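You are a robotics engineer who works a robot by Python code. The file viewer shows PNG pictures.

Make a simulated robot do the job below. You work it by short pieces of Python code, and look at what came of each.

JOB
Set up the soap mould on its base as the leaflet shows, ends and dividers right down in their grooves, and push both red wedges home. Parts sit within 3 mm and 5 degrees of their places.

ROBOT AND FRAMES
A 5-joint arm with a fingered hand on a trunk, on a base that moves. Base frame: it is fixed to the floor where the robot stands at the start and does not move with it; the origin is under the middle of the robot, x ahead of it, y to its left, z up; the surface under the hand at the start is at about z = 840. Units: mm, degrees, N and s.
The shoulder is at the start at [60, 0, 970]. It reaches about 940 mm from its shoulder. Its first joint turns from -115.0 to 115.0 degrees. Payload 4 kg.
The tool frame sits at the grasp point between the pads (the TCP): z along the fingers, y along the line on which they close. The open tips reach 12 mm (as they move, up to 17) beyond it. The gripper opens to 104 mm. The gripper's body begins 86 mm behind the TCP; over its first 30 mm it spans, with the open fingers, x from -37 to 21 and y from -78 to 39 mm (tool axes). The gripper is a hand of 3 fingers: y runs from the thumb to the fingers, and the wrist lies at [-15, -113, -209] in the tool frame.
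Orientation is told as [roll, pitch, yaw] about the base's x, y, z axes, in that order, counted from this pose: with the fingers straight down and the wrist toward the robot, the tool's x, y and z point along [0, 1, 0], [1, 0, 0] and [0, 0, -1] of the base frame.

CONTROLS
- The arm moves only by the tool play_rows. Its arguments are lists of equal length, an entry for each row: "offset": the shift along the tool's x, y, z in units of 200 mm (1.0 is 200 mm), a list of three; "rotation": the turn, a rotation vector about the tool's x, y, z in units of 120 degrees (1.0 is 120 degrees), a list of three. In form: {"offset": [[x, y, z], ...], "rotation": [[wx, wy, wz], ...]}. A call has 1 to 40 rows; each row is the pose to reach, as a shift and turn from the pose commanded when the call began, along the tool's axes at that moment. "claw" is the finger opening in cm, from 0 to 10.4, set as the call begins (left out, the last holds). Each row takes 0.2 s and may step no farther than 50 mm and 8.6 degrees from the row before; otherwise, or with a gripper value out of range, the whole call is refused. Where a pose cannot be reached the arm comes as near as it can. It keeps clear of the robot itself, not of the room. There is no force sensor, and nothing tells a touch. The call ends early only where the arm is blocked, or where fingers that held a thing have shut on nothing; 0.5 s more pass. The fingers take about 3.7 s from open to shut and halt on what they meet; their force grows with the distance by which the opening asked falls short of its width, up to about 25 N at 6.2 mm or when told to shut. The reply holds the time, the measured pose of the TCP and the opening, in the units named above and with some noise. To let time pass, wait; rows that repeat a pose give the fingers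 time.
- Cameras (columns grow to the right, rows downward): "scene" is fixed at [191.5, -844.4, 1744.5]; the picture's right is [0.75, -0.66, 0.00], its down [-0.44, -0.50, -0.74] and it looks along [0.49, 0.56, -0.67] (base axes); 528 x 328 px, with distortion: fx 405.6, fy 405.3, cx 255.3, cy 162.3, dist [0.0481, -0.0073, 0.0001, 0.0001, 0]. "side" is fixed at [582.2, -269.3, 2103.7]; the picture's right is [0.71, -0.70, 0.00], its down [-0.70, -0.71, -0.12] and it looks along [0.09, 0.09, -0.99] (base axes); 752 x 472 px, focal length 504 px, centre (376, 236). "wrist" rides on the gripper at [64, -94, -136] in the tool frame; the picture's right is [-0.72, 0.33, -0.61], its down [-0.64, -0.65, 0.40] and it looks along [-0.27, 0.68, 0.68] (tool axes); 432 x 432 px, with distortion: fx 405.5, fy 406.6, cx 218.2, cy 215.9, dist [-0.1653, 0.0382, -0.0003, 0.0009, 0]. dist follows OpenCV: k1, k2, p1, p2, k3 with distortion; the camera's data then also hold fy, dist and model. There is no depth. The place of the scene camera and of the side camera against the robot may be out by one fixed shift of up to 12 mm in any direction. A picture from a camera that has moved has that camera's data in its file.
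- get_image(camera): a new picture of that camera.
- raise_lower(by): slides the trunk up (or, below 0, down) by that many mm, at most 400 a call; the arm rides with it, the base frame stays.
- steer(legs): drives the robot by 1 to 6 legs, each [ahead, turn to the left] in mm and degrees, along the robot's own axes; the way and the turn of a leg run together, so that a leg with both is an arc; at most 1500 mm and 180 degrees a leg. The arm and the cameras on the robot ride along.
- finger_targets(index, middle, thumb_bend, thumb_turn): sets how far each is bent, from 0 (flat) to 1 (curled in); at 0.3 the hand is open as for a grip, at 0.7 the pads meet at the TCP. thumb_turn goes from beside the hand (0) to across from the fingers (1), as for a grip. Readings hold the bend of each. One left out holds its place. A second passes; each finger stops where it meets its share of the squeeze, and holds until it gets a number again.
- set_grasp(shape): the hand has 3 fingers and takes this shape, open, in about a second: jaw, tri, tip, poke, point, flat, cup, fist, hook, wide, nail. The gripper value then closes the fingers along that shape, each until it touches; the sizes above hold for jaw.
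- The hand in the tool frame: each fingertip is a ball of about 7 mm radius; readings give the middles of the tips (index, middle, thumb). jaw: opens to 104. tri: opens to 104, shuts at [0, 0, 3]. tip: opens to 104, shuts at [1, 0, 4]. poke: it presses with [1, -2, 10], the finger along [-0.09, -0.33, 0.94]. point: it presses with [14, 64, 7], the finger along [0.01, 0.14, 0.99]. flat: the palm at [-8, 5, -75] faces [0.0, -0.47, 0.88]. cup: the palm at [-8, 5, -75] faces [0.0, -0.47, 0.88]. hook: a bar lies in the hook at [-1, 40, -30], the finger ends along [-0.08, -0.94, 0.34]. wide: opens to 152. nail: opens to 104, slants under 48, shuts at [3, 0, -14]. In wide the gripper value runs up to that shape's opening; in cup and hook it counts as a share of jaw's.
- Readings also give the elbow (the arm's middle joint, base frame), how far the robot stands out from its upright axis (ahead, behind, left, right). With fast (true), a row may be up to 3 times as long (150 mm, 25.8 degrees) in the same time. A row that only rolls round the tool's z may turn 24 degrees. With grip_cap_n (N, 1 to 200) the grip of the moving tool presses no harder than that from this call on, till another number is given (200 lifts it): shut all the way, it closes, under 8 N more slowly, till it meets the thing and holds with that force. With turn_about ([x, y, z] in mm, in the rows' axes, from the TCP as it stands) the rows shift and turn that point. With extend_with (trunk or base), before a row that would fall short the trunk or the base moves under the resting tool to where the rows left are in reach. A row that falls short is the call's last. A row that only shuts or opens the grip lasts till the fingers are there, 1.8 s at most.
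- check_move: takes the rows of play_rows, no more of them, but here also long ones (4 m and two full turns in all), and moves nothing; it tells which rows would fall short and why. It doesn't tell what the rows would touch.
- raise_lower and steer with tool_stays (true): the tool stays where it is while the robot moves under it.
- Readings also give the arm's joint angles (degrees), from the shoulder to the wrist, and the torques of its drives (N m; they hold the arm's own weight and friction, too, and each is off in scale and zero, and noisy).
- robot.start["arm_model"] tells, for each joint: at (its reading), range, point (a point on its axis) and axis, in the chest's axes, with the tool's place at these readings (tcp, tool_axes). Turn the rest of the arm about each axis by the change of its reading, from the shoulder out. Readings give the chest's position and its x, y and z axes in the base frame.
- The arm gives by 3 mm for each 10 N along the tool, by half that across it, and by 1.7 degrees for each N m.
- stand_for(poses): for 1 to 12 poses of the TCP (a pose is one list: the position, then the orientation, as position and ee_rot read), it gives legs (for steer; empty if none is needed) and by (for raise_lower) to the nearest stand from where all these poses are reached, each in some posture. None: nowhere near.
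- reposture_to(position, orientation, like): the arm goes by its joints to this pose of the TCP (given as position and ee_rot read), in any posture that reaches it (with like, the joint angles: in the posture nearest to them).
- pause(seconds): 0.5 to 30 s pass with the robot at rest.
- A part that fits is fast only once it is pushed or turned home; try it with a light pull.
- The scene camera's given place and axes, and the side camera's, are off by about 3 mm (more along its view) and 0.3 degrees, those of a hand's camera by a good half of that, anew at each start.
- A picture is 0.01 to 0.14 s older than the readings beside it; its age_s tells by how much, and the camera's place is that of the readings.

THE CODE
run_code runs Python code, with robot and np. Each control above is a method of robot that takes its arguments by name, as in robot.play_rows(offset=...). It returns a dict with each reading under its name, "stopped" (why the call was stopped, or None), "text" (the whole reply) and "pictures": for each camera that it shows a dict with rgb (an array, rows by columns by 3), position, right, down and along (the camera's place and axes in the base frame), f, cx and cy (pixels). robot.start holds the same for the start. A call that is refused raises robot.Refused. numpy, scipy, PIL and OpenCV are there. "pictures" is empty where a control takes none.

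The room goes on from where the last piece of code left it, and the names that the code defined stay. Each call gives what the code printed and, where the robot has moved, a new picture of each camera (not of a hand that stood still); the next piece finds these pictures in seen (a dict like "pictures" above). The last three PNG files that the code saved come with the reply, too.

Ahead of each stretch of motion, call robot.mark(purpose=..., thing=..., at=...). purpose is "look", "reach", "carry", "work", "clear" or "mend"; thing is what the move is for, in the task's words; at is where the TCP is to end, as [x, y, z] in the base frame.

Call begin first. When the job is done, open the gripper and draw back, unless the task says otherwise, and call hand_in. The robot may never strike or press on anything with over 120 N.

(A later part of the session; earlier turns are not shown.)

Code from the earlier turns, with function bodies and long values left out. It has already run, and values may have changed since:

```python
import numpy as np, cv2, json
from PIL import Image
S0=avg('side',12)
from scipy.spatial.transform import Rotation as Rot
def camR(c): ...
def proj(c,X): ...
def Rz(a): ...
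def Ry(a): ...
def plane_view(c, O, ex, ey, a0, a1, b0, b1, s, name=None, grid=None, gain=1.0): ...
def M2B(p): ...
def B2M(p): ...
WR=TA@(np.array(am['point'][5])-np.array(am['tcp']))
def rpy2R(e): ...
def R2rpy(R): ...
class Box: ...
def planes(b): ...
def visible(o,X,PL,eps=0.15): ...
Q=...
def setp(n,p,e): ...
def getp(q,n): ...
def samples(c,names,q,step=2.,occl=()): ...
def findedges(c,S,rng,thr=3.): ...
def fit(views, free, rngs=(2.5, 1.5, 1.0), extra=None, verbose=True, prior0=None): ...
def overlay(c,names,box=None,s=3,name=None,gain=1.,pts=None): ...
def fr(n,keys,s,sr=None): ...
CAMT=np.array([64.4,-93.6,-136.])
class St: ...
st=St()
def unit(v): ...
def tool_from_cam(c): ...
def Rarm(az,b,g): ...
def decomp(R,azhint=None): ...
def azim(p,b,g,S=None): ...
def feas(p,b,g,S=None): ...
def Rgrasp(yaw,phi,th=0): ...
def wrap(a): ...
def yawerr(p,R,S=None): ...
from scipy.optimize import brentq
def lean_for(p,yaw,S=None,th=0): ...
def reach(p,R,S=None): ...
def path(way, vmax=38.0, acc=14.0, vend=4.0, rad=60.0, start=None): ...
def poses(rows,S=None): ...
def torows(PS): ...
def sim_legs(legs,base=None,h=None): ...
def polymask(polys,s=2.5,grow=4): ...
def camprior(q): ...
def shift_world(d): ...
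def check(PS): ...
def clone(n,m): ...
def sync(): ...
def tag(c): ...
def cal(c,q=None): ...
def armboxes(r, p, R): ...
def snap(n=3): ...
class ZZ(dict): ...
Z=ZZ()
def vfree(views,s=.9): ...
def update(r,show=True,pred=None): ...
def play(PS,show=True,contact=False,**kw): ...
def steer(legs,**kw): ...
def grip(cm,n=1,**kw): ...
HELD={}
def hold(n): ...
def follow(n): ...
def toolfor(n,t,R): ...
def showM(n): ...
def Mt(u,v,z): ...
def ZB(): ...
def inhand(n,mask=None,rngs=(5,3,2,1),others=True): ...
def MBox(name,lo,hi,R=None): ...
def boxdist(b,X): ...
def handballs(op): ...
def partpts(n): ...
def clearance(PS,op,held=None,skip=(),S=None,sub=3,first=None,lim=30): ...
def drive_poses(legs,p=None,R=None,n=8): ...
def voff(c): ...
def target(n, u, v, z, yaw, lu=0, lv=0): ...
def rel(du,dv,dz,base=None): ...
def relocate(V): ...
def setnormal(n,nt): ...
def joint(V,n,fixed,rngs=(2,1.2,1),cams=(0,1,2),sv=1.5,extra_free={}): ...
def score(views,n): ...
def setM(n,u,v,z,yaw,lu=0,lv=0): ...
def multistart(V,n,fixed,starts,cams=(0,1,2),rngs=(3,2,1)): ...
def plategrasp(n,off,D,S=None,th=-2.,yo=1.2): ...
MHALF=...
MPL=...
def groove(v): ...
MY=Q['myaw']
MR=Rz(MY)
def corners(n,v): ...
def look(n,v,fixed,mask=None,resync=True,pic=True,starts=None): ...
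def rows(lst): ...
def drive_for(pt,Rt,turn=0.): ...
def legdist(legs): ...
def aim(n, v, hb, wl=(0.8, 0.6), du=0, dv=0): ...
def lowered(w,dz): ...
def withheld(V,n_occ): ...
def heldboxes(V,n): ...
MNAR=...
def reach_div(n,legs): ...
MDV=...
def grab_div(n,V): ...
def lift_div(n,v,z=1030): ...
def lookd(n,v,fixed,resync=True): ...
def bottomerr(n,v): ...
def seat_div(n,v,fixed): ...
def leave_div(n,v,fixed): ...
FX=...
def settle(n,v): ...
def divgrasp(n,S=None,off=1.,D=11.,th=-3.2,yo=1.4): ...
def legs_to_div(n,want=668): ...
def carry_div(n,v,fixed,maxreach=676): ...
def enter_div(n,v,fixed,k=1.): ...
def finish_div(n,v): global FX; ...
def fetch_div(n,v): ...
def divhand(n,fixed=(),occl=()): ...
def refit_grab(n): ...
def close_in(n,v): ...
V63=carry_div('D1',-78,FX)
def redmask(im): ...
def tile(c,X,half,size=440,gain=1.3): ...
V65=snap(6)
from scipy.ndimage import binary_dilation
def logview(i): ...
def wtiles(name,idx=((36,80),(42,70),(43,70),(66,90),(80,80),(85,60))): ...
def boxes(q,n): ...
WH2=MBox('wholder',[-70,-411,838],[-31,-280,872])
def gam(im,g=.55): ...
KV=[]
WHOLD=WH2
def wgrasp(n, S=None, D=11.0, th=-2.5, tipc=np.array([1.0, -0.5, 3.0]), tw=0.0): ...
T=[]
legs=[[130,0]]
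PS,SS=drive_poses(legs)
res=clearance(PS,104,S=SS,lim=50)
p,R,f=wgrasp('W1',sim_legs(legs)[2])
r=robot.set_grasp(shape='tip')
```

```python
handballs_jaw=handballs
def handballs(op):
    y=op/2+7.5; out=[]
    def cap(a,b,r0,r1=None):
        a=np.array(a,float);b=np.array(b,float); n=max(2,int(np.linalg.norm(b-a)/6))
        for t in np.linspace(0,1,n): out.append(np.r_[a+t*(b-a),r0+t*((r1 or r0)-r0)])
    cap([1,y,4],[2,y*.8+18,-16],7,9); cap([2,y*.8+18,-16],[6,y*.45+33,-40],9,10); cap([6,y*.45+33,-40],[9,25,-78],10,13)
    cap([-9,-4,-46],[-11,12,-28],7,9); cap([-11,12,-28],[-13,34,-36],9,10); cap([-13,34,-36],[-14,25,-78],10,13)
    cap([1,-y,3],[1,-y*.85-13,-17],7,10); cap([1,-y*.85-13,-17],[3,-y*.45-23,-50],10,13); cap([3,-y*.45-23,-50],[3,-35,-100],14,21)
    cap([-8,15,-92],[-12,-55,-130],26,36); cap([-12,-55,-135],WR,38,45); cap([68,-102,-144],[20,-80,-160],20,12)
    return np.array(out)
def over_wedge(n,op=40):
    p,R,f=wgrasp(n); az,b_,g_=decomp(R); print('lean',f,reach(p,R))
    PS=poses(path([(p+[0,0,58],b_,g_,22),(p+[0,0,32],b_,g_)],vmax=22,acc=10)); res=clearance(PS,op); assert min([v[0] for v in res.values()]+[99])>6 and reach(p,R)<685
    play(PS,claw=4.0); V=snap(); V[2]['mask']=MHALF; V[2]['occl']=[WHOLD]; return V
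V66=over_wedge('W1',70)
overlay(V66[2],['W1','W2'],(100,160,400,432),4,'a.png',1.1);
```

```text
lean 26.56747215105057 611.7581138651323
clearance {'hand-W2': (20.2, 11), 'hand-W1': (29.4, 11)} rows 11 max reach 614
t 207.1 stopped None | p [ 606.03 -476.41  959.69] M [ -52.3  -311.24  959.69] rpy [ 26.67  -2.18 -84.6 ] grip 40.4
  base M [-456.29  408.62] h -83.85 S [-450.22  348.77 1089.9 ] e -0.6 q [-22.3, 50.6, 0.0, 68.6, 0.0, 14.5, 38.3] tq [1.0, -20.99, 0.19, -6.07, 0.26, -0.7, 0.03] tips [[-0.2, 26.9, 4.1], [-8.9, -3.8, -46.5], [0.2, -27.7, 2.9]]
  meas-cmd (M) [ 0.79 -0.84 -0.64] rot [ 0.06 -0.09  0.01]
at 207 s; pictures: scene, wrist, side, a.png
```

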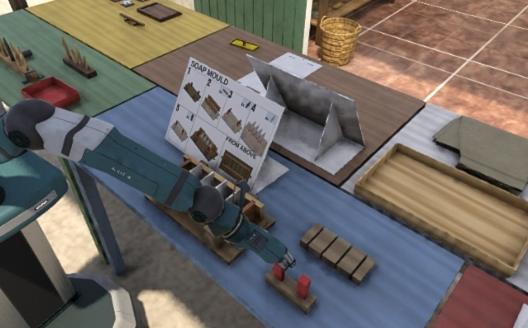

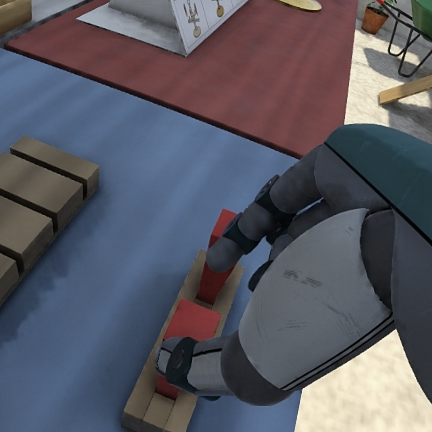

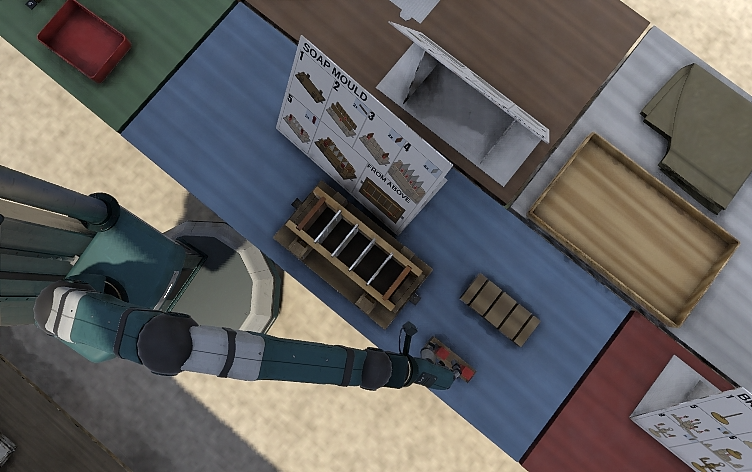

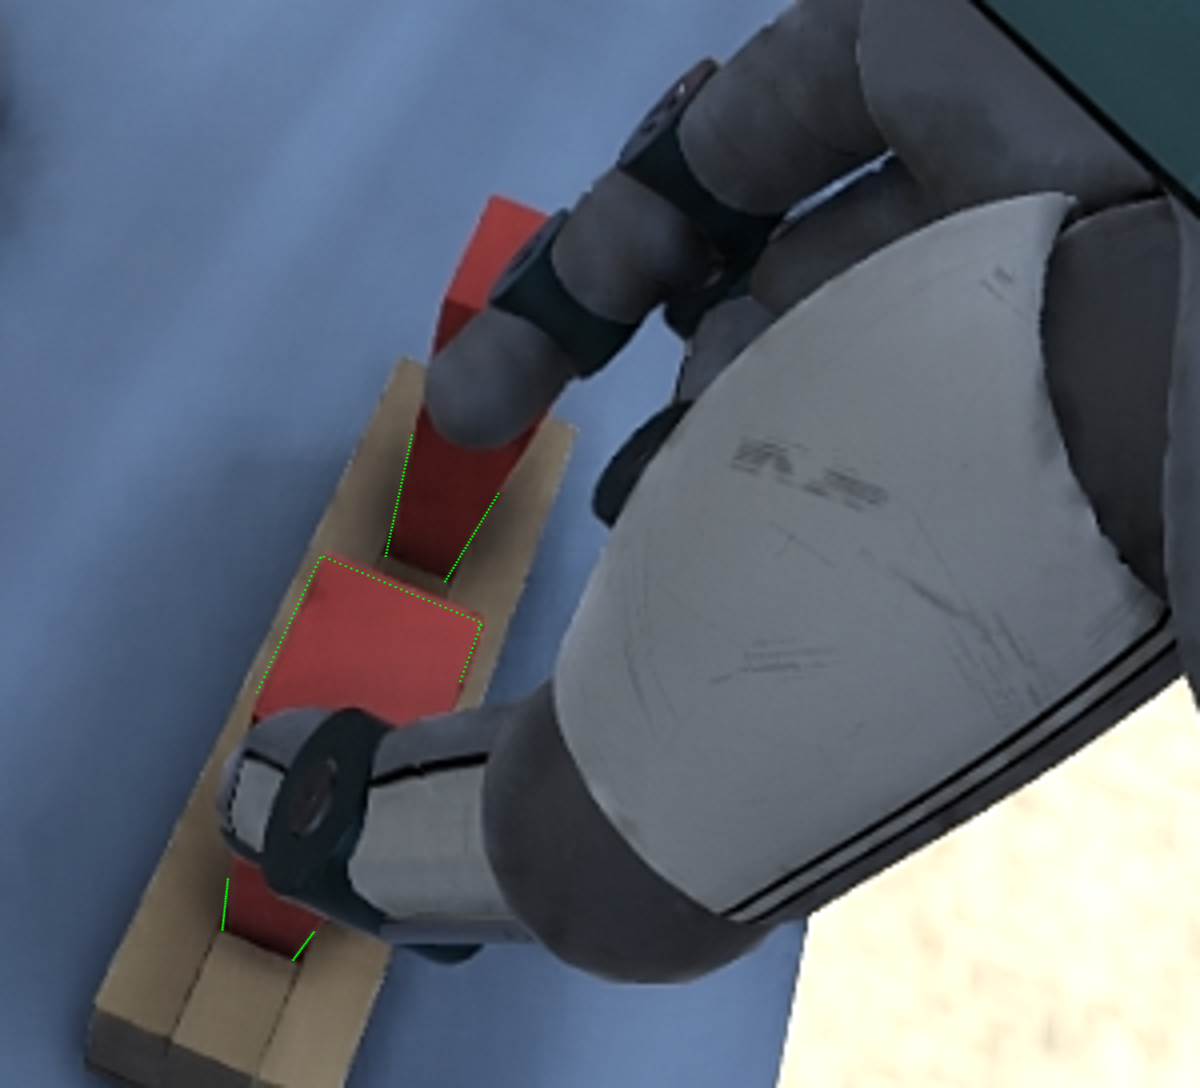

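```python
wgrasp.__defaults__=(None,11.,-2.,np.array([.2,-.5,3.6]),0.)
def grab_wedge(n,V,names):
    fit([(V[2],names)],fr(V[2]['id'],'xyz',1.),(2,1,.8),prior0=Z); assert np.linalg.norm(voff(V[2]))<3.5
    relocate(V); p,R,f=wgrasp(n); az,b_,g_=decomp(R); PS=poses(path([(p,b_,g_)],vmax=16,acc=8)); res=clearance(PS,40); assert min(x[0] for x in res.values())>3
    play(PS,show=False); grip(0.,grip_cap_n=12)
    V=snap(); V[2]['mask']=MNAR; V[2]['occl']=[WHOLD]; overlay(V[2],names,(100,160,400,432),4,'a.png',1.1); return V
V67=grab_wedge('W1',V66,['W1','W2'])
```

```text
v102.x=0.28(0.12) v102.y=0.52(0.49) v102.z=-0.59(0.75)
n,med|r| [(64, 0.28)]
clearance {'hand-W1': (8.3, 3), 'hand-W2': (11.4, 4)} rows 4 max reach 614
t 210.2 stopped None | p [ 606.83 -477.01  930.56] M [ -51.57 -311.94  930.56] rpy [ 26.36  -1.77 -84.62] grip 20.1
  base M [-456.28  408.67] h -83.85 S [-449.14  349.4  1089.9 ] e 1.2 q [-22.3, 53.3, 0.0, 68.5, 0.0, 12.3, 38.2] tq [0.79, -21.42, 0.11, -6.11, 0.28, -0.66, 0.06] tips [[0.0, 15.6, 3.5], [-8.6, -2.5, -52.4], [-0.2, -18.0, 3.1]]
  meas-cmd (M) [ 0.41 -0.72  1.12] rot [ 0.02 -0.14 -0.25]
at 210 s; pictures: scene, wrist, side, a.png
```

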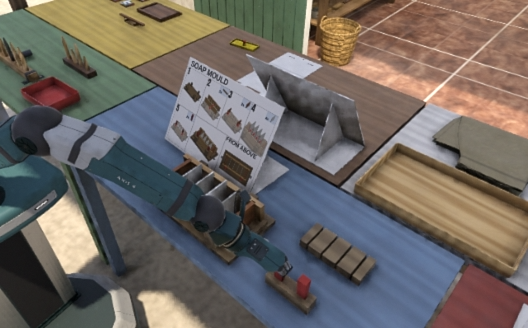

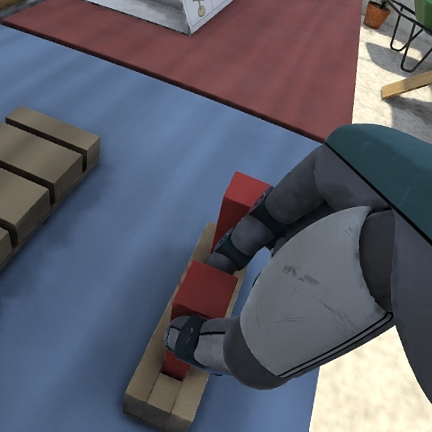

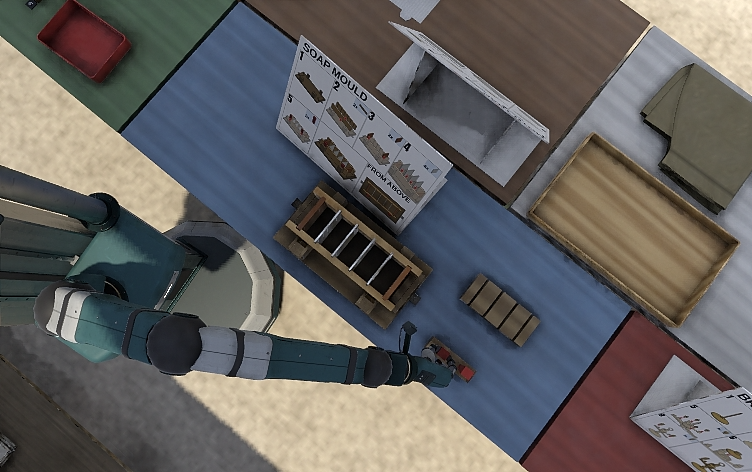

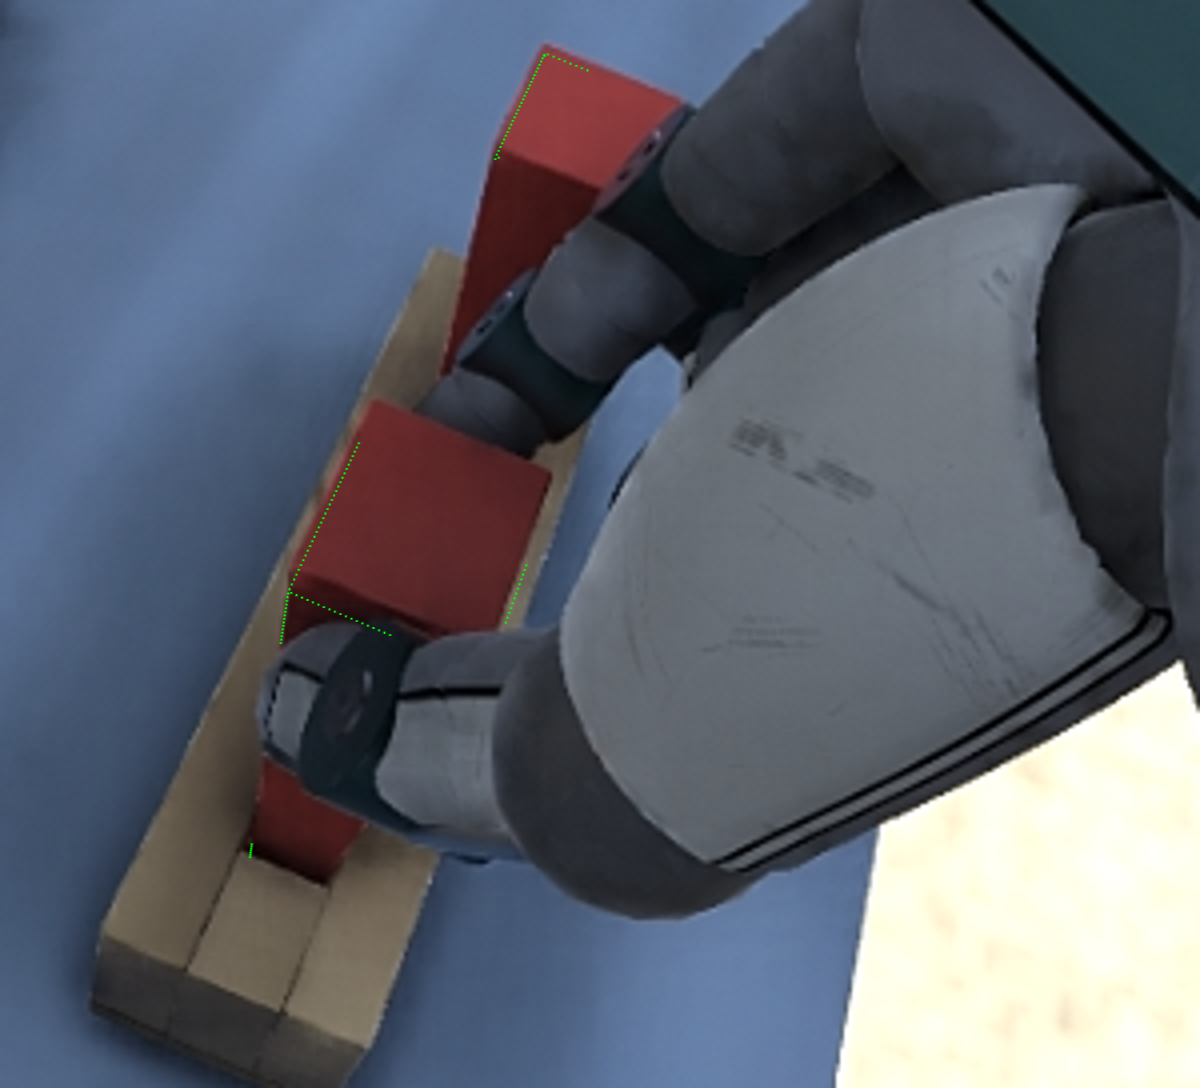

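```python
def cropmask(polys,x0=100,y0=160,s=4,dil=3):
    m=np.zeros((432,432),np.uint8)
    for P in polys: cv2.fillPoly(m,[np.round(np.array(P)/s+[x0,y0]).astype(np.int32)],1)
    return binary_dilation(m>0,iterations=dil)
MW=cropmask([[(255,690),(275,650),(330,620),(400,622),(450,636),(555,626),(560,590),(690,370),(660,350),(590,425),(545,435),(435,390),(455,350),(530,262),(600,200),(690,100),(810,0),(960,-150),(1330,-150),(1330,1090),(1200,680),(760,890),(640,925),(550,870),(420,850),(300,795),(260,750)]])
n='W1'; w=V67[2]; w['mask']=MW
fit([(w,['W2'])],fr(w['id'],'xyz',1.),(2,1,.8),prior0=Z)
fit([(w,['W1','W2'])],fr('W1','xyzrpw',2,2),(3,2,1,.8)); relocate(V67); hold('W1'); showM('W1'); overlay(w,['W1','W2'],(100,160,400,432),4,'b.png',1.1)
def sock(v,ztop,uface=-50.55,tilt=4.5):
    # wedge pose with its inner face in the plane u=uface
    return Mt(uface-Q['WT']*np.cos(np.radians(tilt)),v,ztop),MR@Ry(-tilt)
def lift_wedge(n,v,z=1040):
    pt,Rt=toolfor(n,*sock(v,940)); _,b_,g_=decomp(Rt)
    d=brentq(lambda d:yawerr(pt,Rt,sim_legs([[d,0]])[2]),-700,700); pr=pt-(sim_legs([[d,0]])[2]-st.S); pr[2]=z; print('drive',d,B2M(pr))
    robot.mark(purpose='carry',thing='red wedge',at=pt.tolist())
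    PS=poses(path([rel(0,0,75)+(35,),(pr,b_,g_)],vmax=24,acc=6,vend=3)); res=clearance(PS,20,n,skip=('table','wholder')); assert min([x[0] for x in res.values()]+[99])>10
    play(PS); follow(n); V=snap(); V[2]['mask']=MW; overlay(V[2],[n],(100,160,400,432),4,'a.png',1.1); return V
assert np.linalg.norm(HELD['W1'][0]-[5,-1,-6])<4
Q['WH']=92.; Q['Wt']=Q['Wt2']=92*np.tan(np.radians(4.5))
V68=lift_wedge('W1',-104)
```

```text
v103.x=-0.79(0.16) v103.y=0.71(0.71) v103.z=-0.91(0.60)
n,med|r| [(45, 0.08)]
W1.x=607.75(0.08) W1.y=-476.43(0.40) W1.z=937.57(0.59) W1.r=0.26(0.58) W1.p=-0.31(0.25) W1.w=6.06(0.44)
n,med|r| [(116, 0.13)]
in hand [ 5.02  0.53 -6.34] normal in tool [0.8985, -0.0117, 0.4388] up [0.4389, 0.0355, -0.8978]
W1 M pos [ -50.6  -311.46  937.57] yaw -0.46 top leans (u,v) deg [-0.31 -0.25]
drive -118.41895951225769 [ -48.74 -221.08 1040.  ]
clearance {'hand-W2': (19.3, 1)} rows 12 max reach 617
t 213.2 stopped None | p [ 599.31 -386.38 1040.02] M [ -48.76 -221.04 1040.02] rpy [ 30.41  -1.62 -84.38] grip 20.1
  base M [-456.29  408.62] h -83.85 S [-449.33  349.3  1089.9 ] e 0.9 q [-26.0, 31.5, 0.0, 89.3, 0.0, 11.3, 43.2] tq [0.74, -17.12, 0.12, -6.37, 0.26, -0.6, 0.01] tips [[0.0, 15.6, 3.5], [-8.1, -2.7, -57.8], [-0.2, -18.0, 3.1]]
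  meas-cmd (M) [-0.06  0.12  0.06] rot [ 0.36  0.13 -0.08]
at 213 s; pictures: scene, wrist, side, b.png, a.png
```

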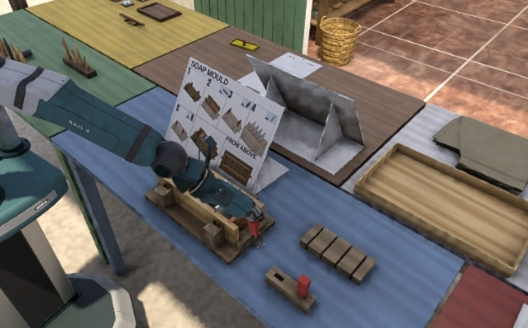

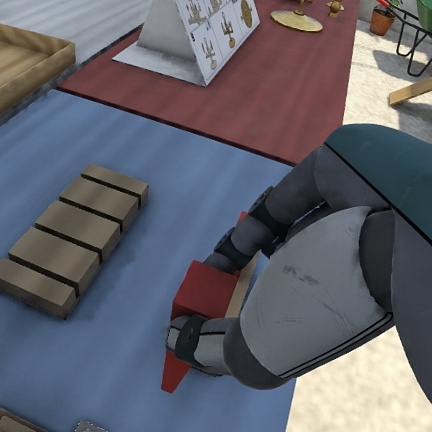

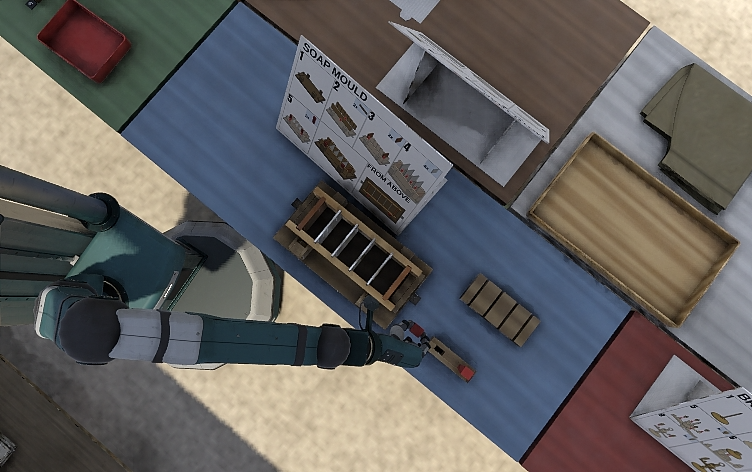

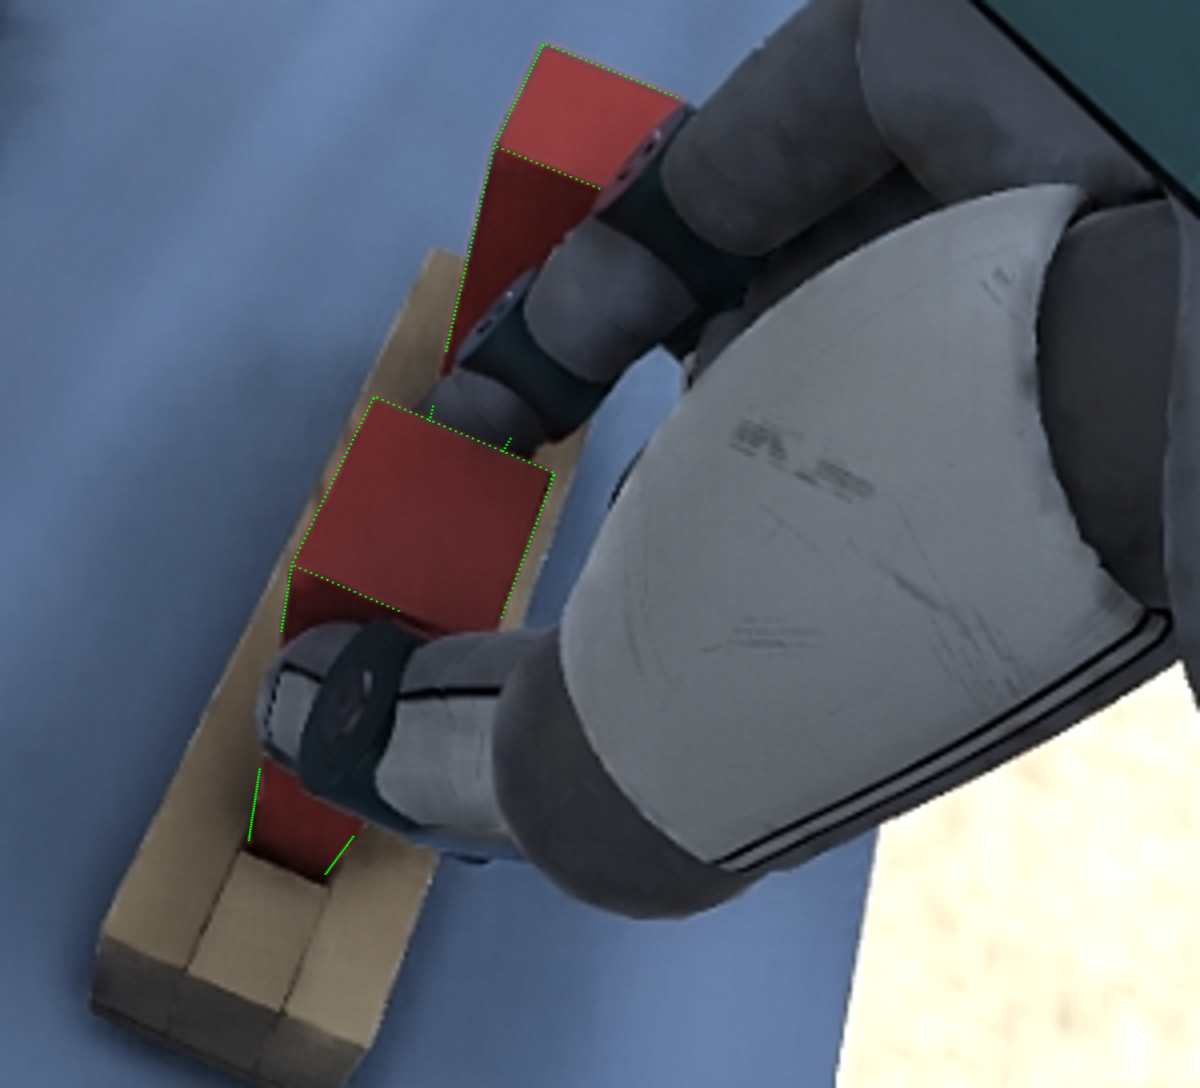

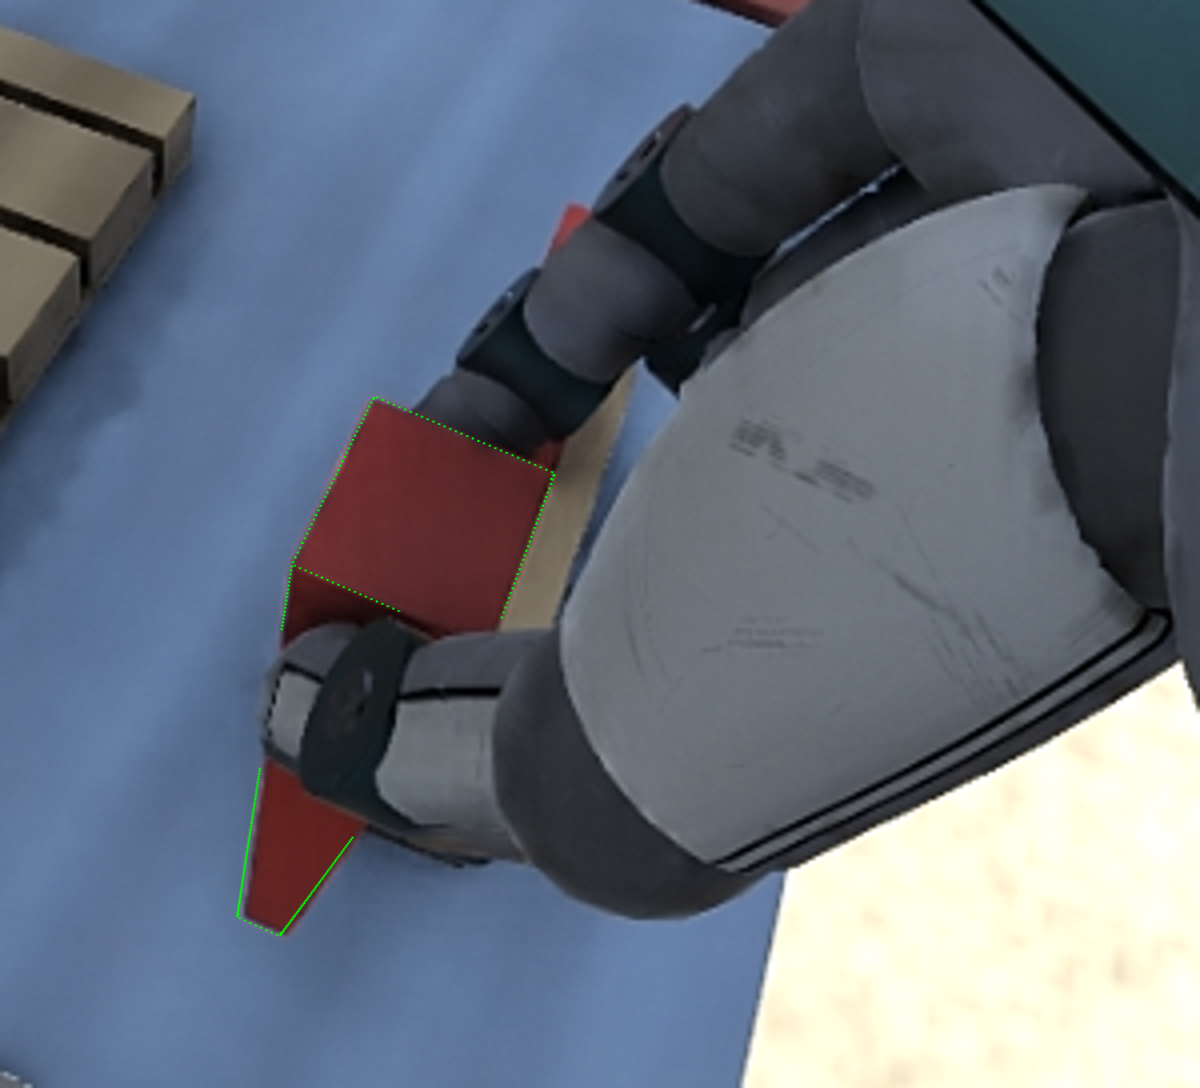

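```python
n='W1'; V=V68
fit([(c,[n]) for c in V],{**fr(n,'xyzrpw',2,2),'WH':3,'Wt':1,'Wt2':1,**fr(V[2]['id'],'xyz',1.)},(2,1.2,.8),prior0=Z,extra=lambda q:np.array([(q['Wt']-q['Wt2'])*20]))
relocate(V); hold(n); showM(n)
T=[overlay(V[2],[n],(130,230,260,410),5,None,1.1)]
for c in V[:2]:
    uv=proj(cal(c),np.array([st.p-[0,0,35]]))[0].astype(int); T.append(overlay(c,[n],(uv[0]-15,uv[1]-30,uv[0]+15,uv[1]+30),15,None,1.2))
Image.fromarray(np.hstack(T)).save('a.png')
T=[plane_view(cal(S0),Mt(0,s*104,ZB()),-MR[:,1],MR[:,0],-35,35,-85,-20,10,None,10,2.) for s in(1,-1)]
Image.fromarray(np.hstack(T)).save('b.png')
```

```text
W1.x=600.10(0.45) W1.y=-386.12(0.60) W1.z=1047.99(0.91) W1.r=-0.02(0.37) W1.p=-3.83(0.09) W1.w=6.68(0.39) WH=92.34(1.57) Wt=7.26(0.11) Wt2=7.26(0.11) v104.x=-0.35(0.45) v104.y=0.41(0.63) v104.z=-0.11(0.87)
n,med|r| [(11, 0.09), (11, 0.17), (103, 0.11)]
in hand [ 5.05  0.48 -6.39] normal in tool [0.8944, -0.0166, 0.447] up [0.4473, 0.029, -0.8939]
W1 M pos [ -47.94 -220.86 1047.99] yaw 0.16 top leans (u,v) deg [-3.83  0.01]
at 213 s; pictures: a.png, b.png
```

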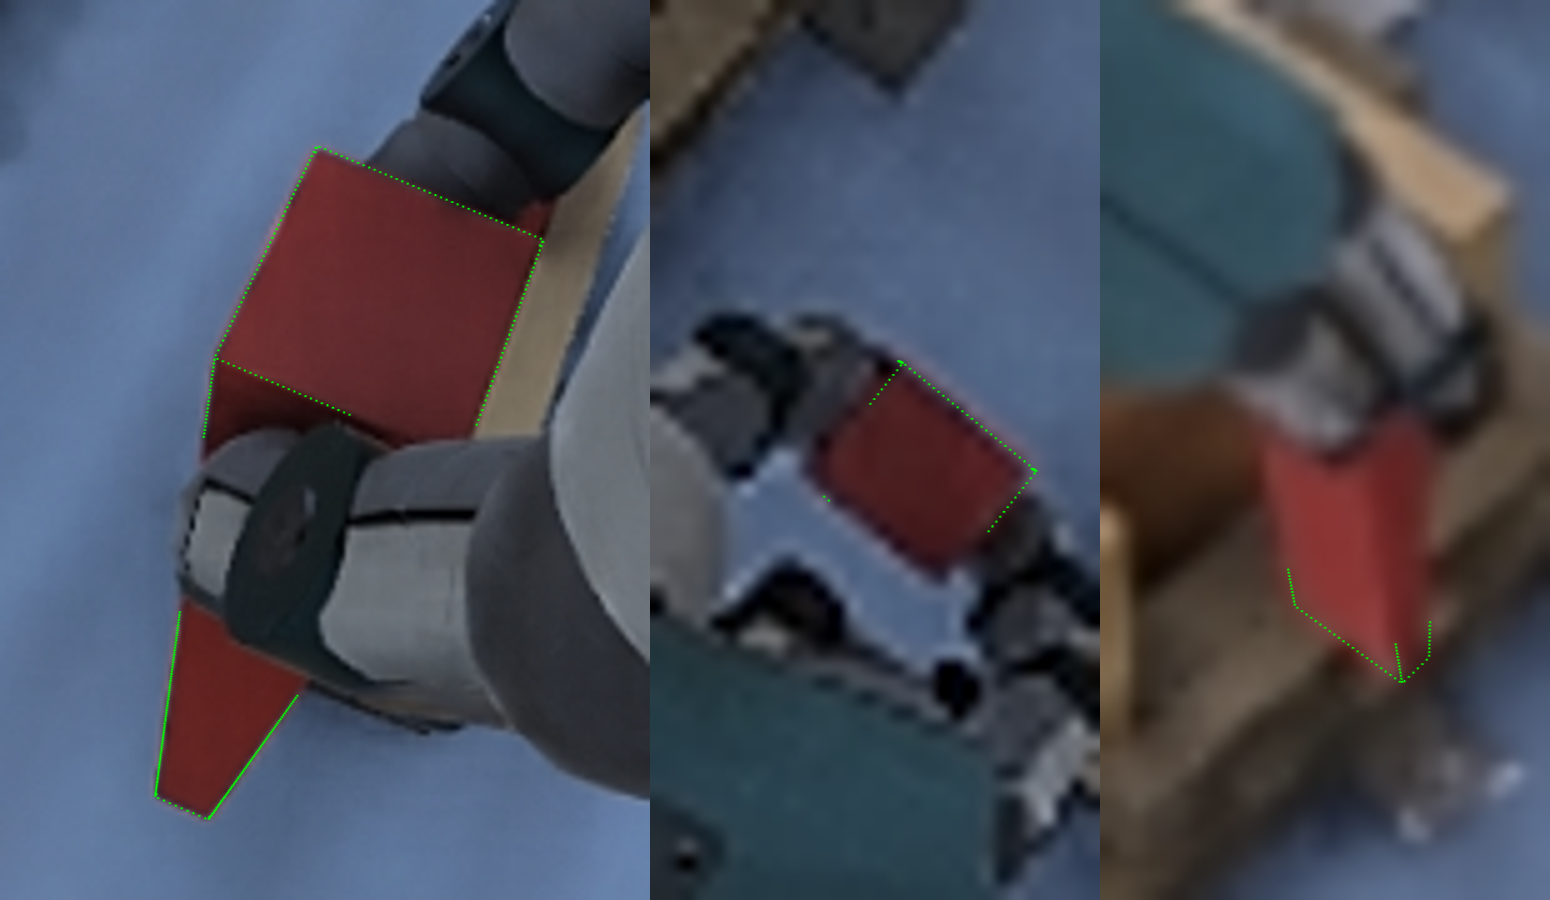

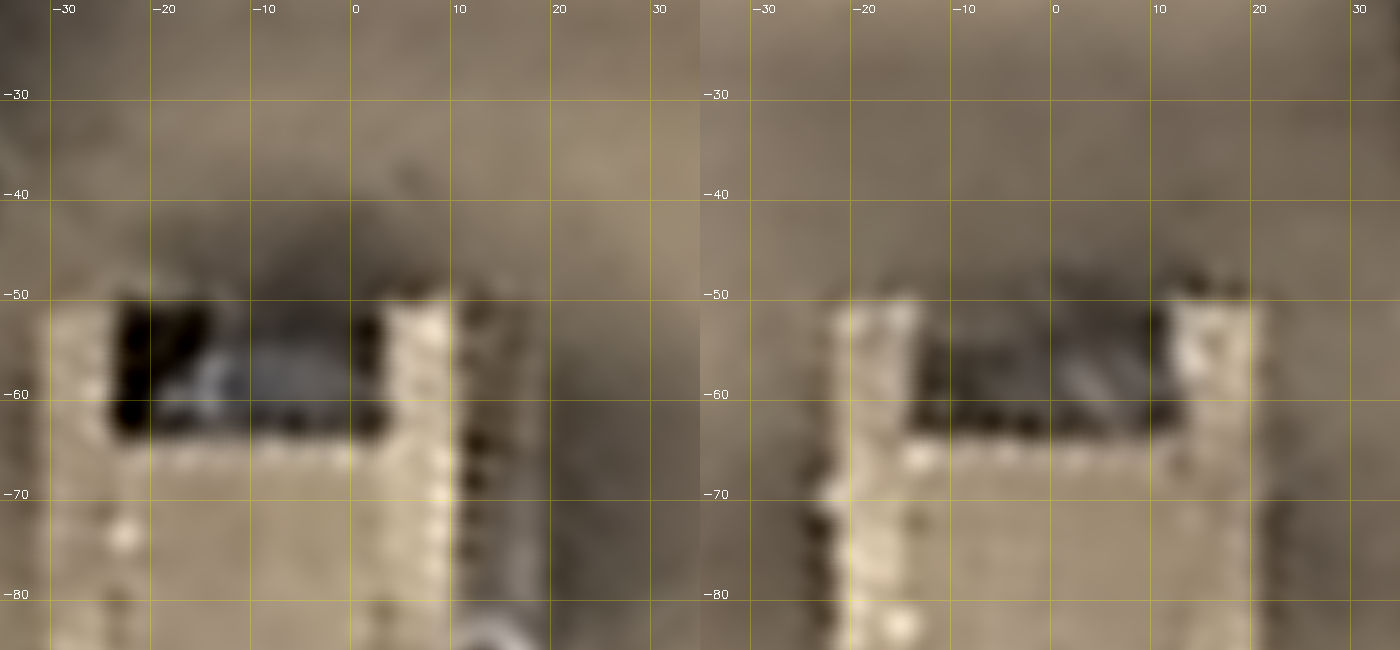

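```python
def wtip(n,v):
    t,R=getp(Q,n); c=B2M(t-R[:,2]*Q['WH']); up=np.degrees((R[:,2]@MR)[:2]); print('  tip u %.2f dv %.2f z %.1f | top z %.1f lean'%(c[0],c[1]-v,c[2],t[2]),up,'yaw %.2f'%wrap(Q[n+'.w']-MY)); return c
def lookw(n,v,fixed,resync=True,name='a.png'):
    follow(n); V=snap(); w=V[2]; w['mask']=MW
    fit([(dict(w,occl=[b for m in fixed for b in boxes(Q,m)]),[n])],fr(n,'xyzrpw',1,1),(2,1.2,.8),verbose=False)
    fit([(dict(w,occl=boxes(Q,n)),fixed)],fr(w['id'],'xyz',1.5),(2.5,1.5,1),prior0=Z)
    for k,o in zip('xyz',voff(w)): Q[n+'.'+k]+=o
    st.p=w['tool'][0]+voff(w); hold(n)
    if resync: st.cmd=(st.p.copy(),st.R.copy()); st.var=.1
    wtip(n,v); overlay(w,[n]+fixed,(20,170,350,432),4,name,1.3); return V
def drive_wedge(n,v):
    pt,Rt=toolfor(n,*sock(v,960,-51.5)); legs=drive_for(pt,Rt); legs[0][0]-=np.sign(legs[0][0])*2.5
    PS,SS=drive_poses(legs,n=16); res=clearance(PS,20,n,S=SS,lim=50); print('leg',legdist(legs)); assert min([x[0] for x in res.values()]+[99])>12 and legdist(legs)>345
    steer(legs); return lookw(n,v,FX)
V69=drive_wedge('W1',-104)
```

```text
[[np.float64(-109.12361104805981), 0.0]] [-467.98  517.11    0.  ] -83.84946264876953 reach 522.971567101747
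clearance {'W1-A': (29.7, 8), 'W1-E1': (30.7, 11), 'W1-M': (39.4, 15), 'W1-D1': (30.9, 16)} rows 16 max reach 545
leg 363.63532909917086
t 214.8 stopped None | p [ 576.18 -283.82 1039.45] M [ -60.1  -116.51 1039.45] rpy [ 30.54  -2.   -84.32] grip 20.1
  base M [-466.3   514.79] h -83.88 S [-460.35  454.85 1090.  ] e -0.7 q [-26.0, 31.5, 0.0, 89.6, 0.0, 10.7, 42.9] tq [0.56, -17.31, 0.24, -6.41, 0.25, -0.62, 0.07] tips [[0.0, 15.6, 3.5], [-8.1, -2.7, -57.8], [-0.2, -18.0, 3.1]]
v105.x=-0.96(0.06) v105.y=1.89(0.06) v105.z=-0.44(0.17)
n,med|r| [(497, 0.16)]
in hand [ 5.    0.54 -6.3 ] normal in tool [0.8943, -0.0157, 0.4473] up [0.4475, 0.0294, -0.8938]
  tip u -53.39 dv -11.40 z 954.9 | top z 1047.0 lean [-3.93  0.37] yaw 0.21
at 215 s; pictures: scene, wrist, side, a.png
```

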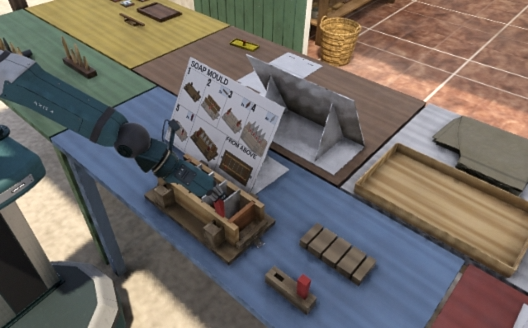

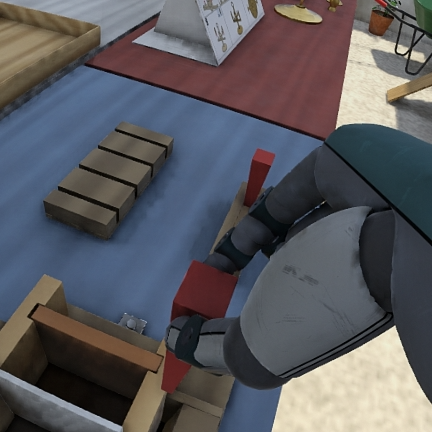

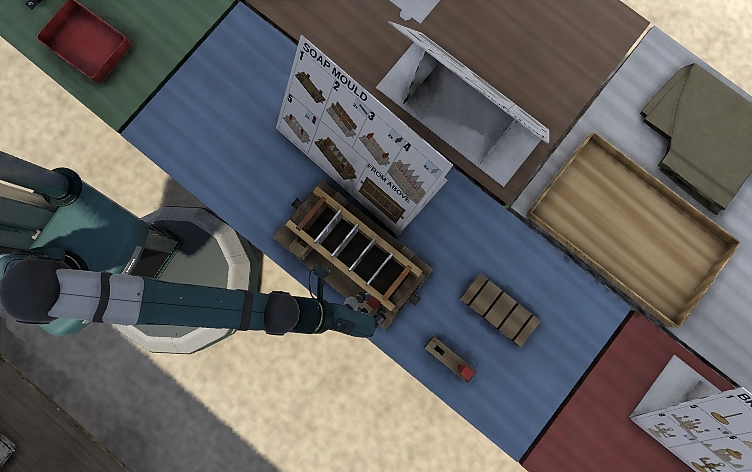

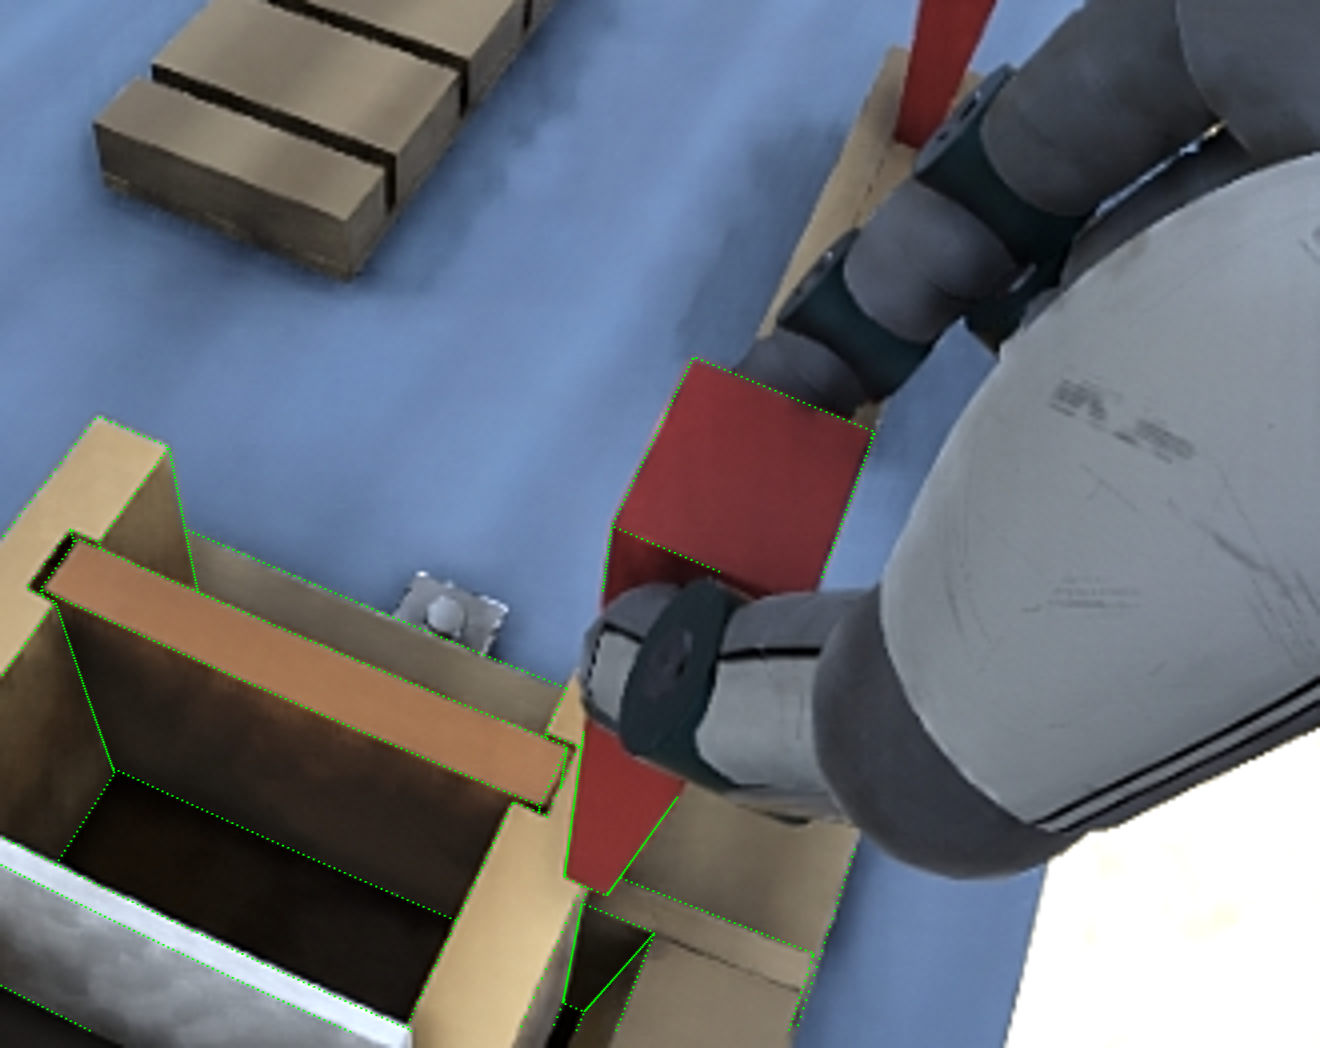

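```python
def wpose(n,u,v,z,lu=-4.5):
    # tool pose that puts the wedge's tip at (u,v,z)
    w,e=target(n,u+Q['WH']*np.sin(np.radians(lu)),v,z+Q['WH']*np.cos(np.radians(lu)),0,lu,0); return w,e
def hover_wedge(n,v):
    lu=min(np.arange(-5.5,-3.4,.1),key=lambda l:(wpose(n,-55,v,880,l)[1]/.4)**2+((l+4.5)/.7)**2); w,e=wpose(n,-57.3,v+.3,915.5,lu); print('tilt',lu,'yaw err',e); assert abs(e)<1.5
    PS=poses(path([lowered(w,22)+(14,),w],vmax=16,acc=7,vend=3)); res=clearance(PS,20,n); assert min([x[0] for x in res.values()]+[99])>2
    play(PS); return lookw(n,v,FX)
V70=hover_wedge('W1',-104)
```

```text
tilt -4.400000000000004 yaw err -0.18726788442620546
clearance {'W1-A': (3.4, 4), 'W1-E1': (17.4, 5), 'W1-D1': (20.5, 4), 'W1-M': (3.1, 5)} rows 5 max reach 542
t 216.1 stopped None | p [ 569.32 -271.81  999.88] M [ -65.55 -103.8   999.88] rpy [ 31.03  -1.64 -84.76] grip 20.1
  base M [-466.3   514.79] h -83.88 S [-460.    455.07 1090.  ] e -0.2 q [-26.1, 32.9, 0.0, 94.5, 0.0, 4.5, 43.7] tq [0.77, -17.82, 0.16, -5.99, 0.29, -0.66, 0.04] tips [[0.0, 15.6, 3.5], [-8.1, -2.7, -57.8], [-0.2, -18.0, 3.1]]
  meas-cmd (M) [-0.41 -1.34  0.93] rot [-0.04 -0.03 -0.06]
v106.x=-0.35(0.06) v106.y=0.40(0.07) v106.z=-0.68(0.15)
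n,med|r| [(547, 0.22)]
in hand [ 5.07  0.43 -6.39] normal in tool [0.8929, -0.0151, 0.4501] up [0.4503, 0.0322, -0.8923]
  tip u -57.97 dv 0.59 z 915.2 | top z 1007.3 lean [-4.24 -0.12] yaw -0.29
at 216 s; pictures: scene, wrist, side, a.png
```

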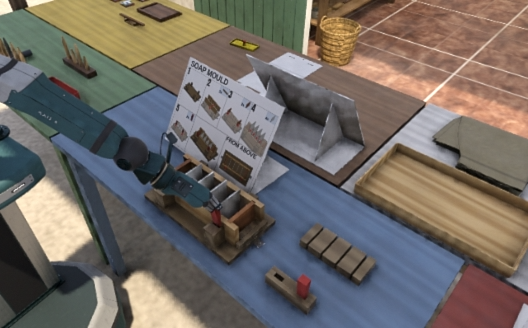

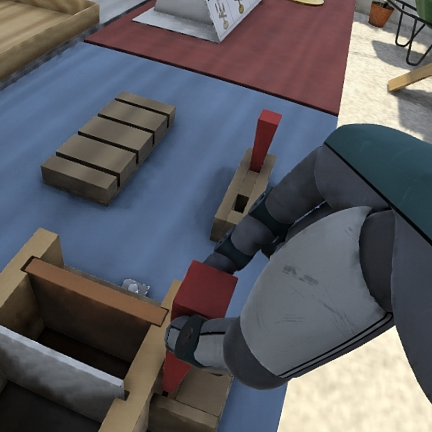

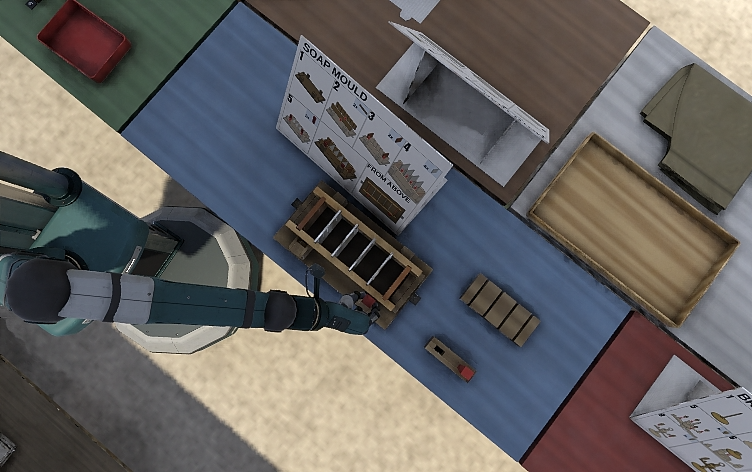

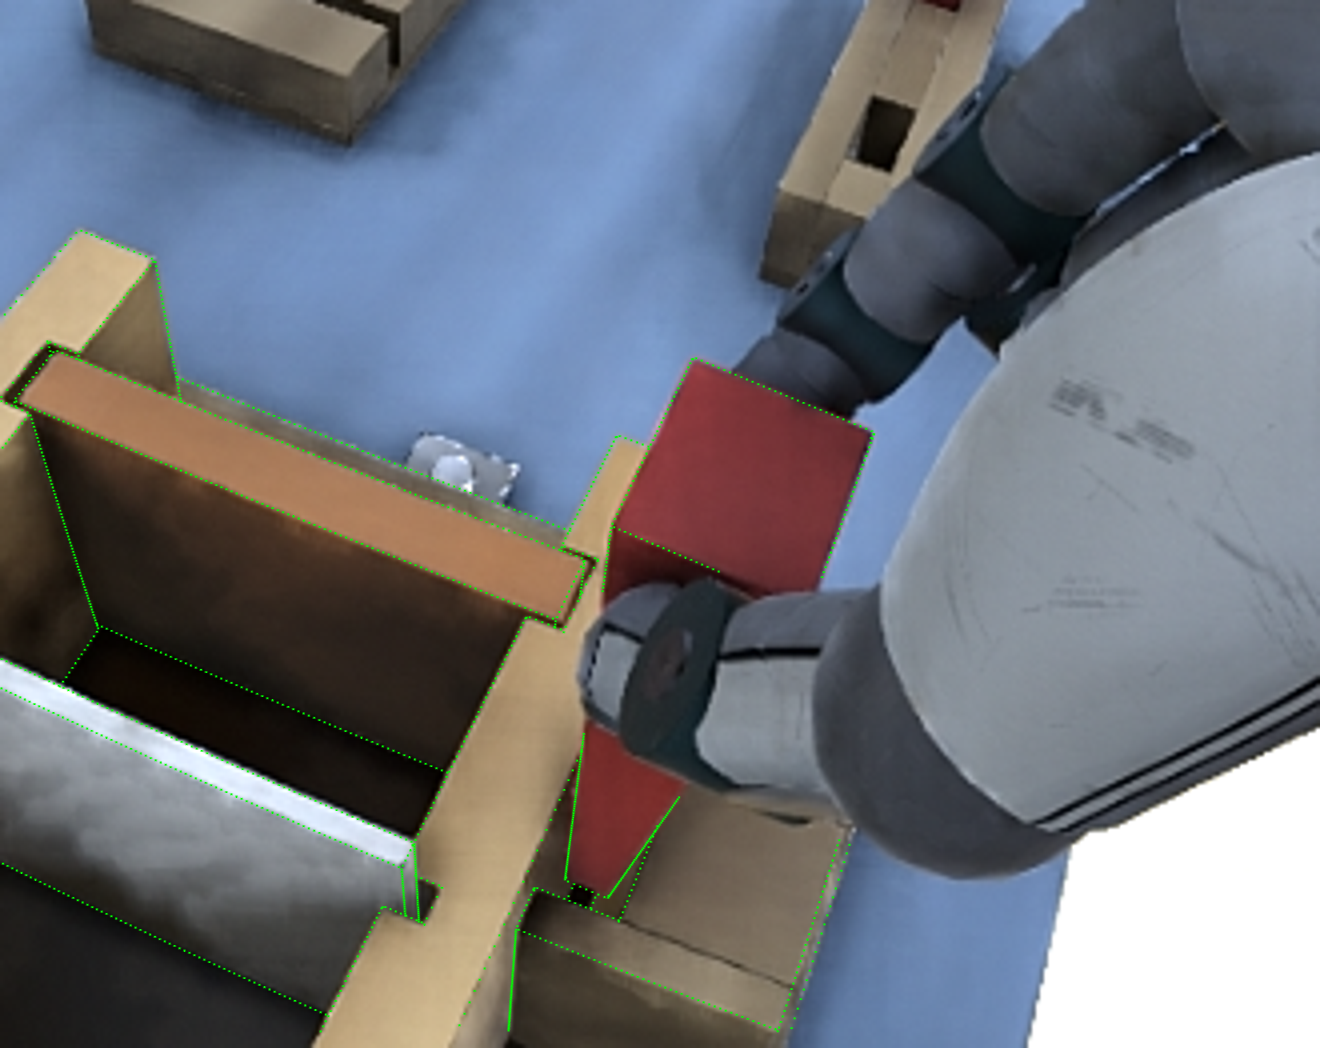

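```python
def force(ref):
    # upward force on the hand from the change in the elbow and wrist torques
    tq=np.array(st.r['joint torques'])-np.array(ref); a=unit(np.r_[(st.p-st.S)[:2],0]); E=np.array(st.r['elbow']); Wp=st.p+st.R@WR
    F=np.array([tq[3]/((st.p-E)@a),tq[5]/((st.p-Wp)@a)])*1000; print('  upward force from elbow, wrist torque',F); return F
def feed_wedge(n,v):
    c=wtip(n,v); h0=HELD[n]; ref=st.r['joint torques']; du=-56.8-c[0]; dv=v-c[1]; dz=911-c[2]
    play(rows([rel(du*.8,dv*.8,-.8),rel(du,dv,dz+1),rel(du,dv,dz-2),rel(du+.2,dv,dz-7)]),show=False,contact=True)
    V=lookw(n,v,FX,name='b.png'); c=wtip(n,v); F=force(ref); turn=Rot.from_matrix(h0[1].T@HELD[n][1]).as_rotvec(degrees=True); print('turned',turn)
    if c[2]>907.5 or abs(turn).max()>1.5: return V
    PS=poses(path([rel(-54.2-c[0],v-c[1],872-c[2])],vmax=10,acc=5,vend=2)); play(PS,contact=True); force(ref); return lookw(n,v,FX)
V71=feed_wedge('W1',-104)
```

```text
tip u -57.97 dv 0.59 z 915.2 | top z 1007.3 lean [-4.24 -0.12] yaw -0.29
v107.x=-0.11(0.06) v107.y=2.24(0.07) v107.z=0.89(0.15)
n,med|r| [(551, 0.23)]
in hand [ 6.26  0.89 -7.38] normal in tool [0.8913, -0.0119, 0.4532] up [0.4534, 0.0231, -0.891]
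  tip u -56.13 dv -1.69 z 908.2 | top z 1000.3 lean [-4.    0.42] yaw -0.40
  tip u -56.13 dv -1.69 z 908.2 | top z 1000.3 lean [-4.    0.42] yaw -0.40
  upward force from elbow, wrist torque [3.02 1.8 ]
turned [-0.52  0.2  -0.19]
at 217 s; pictures: scene, wrist, side, b.png
```

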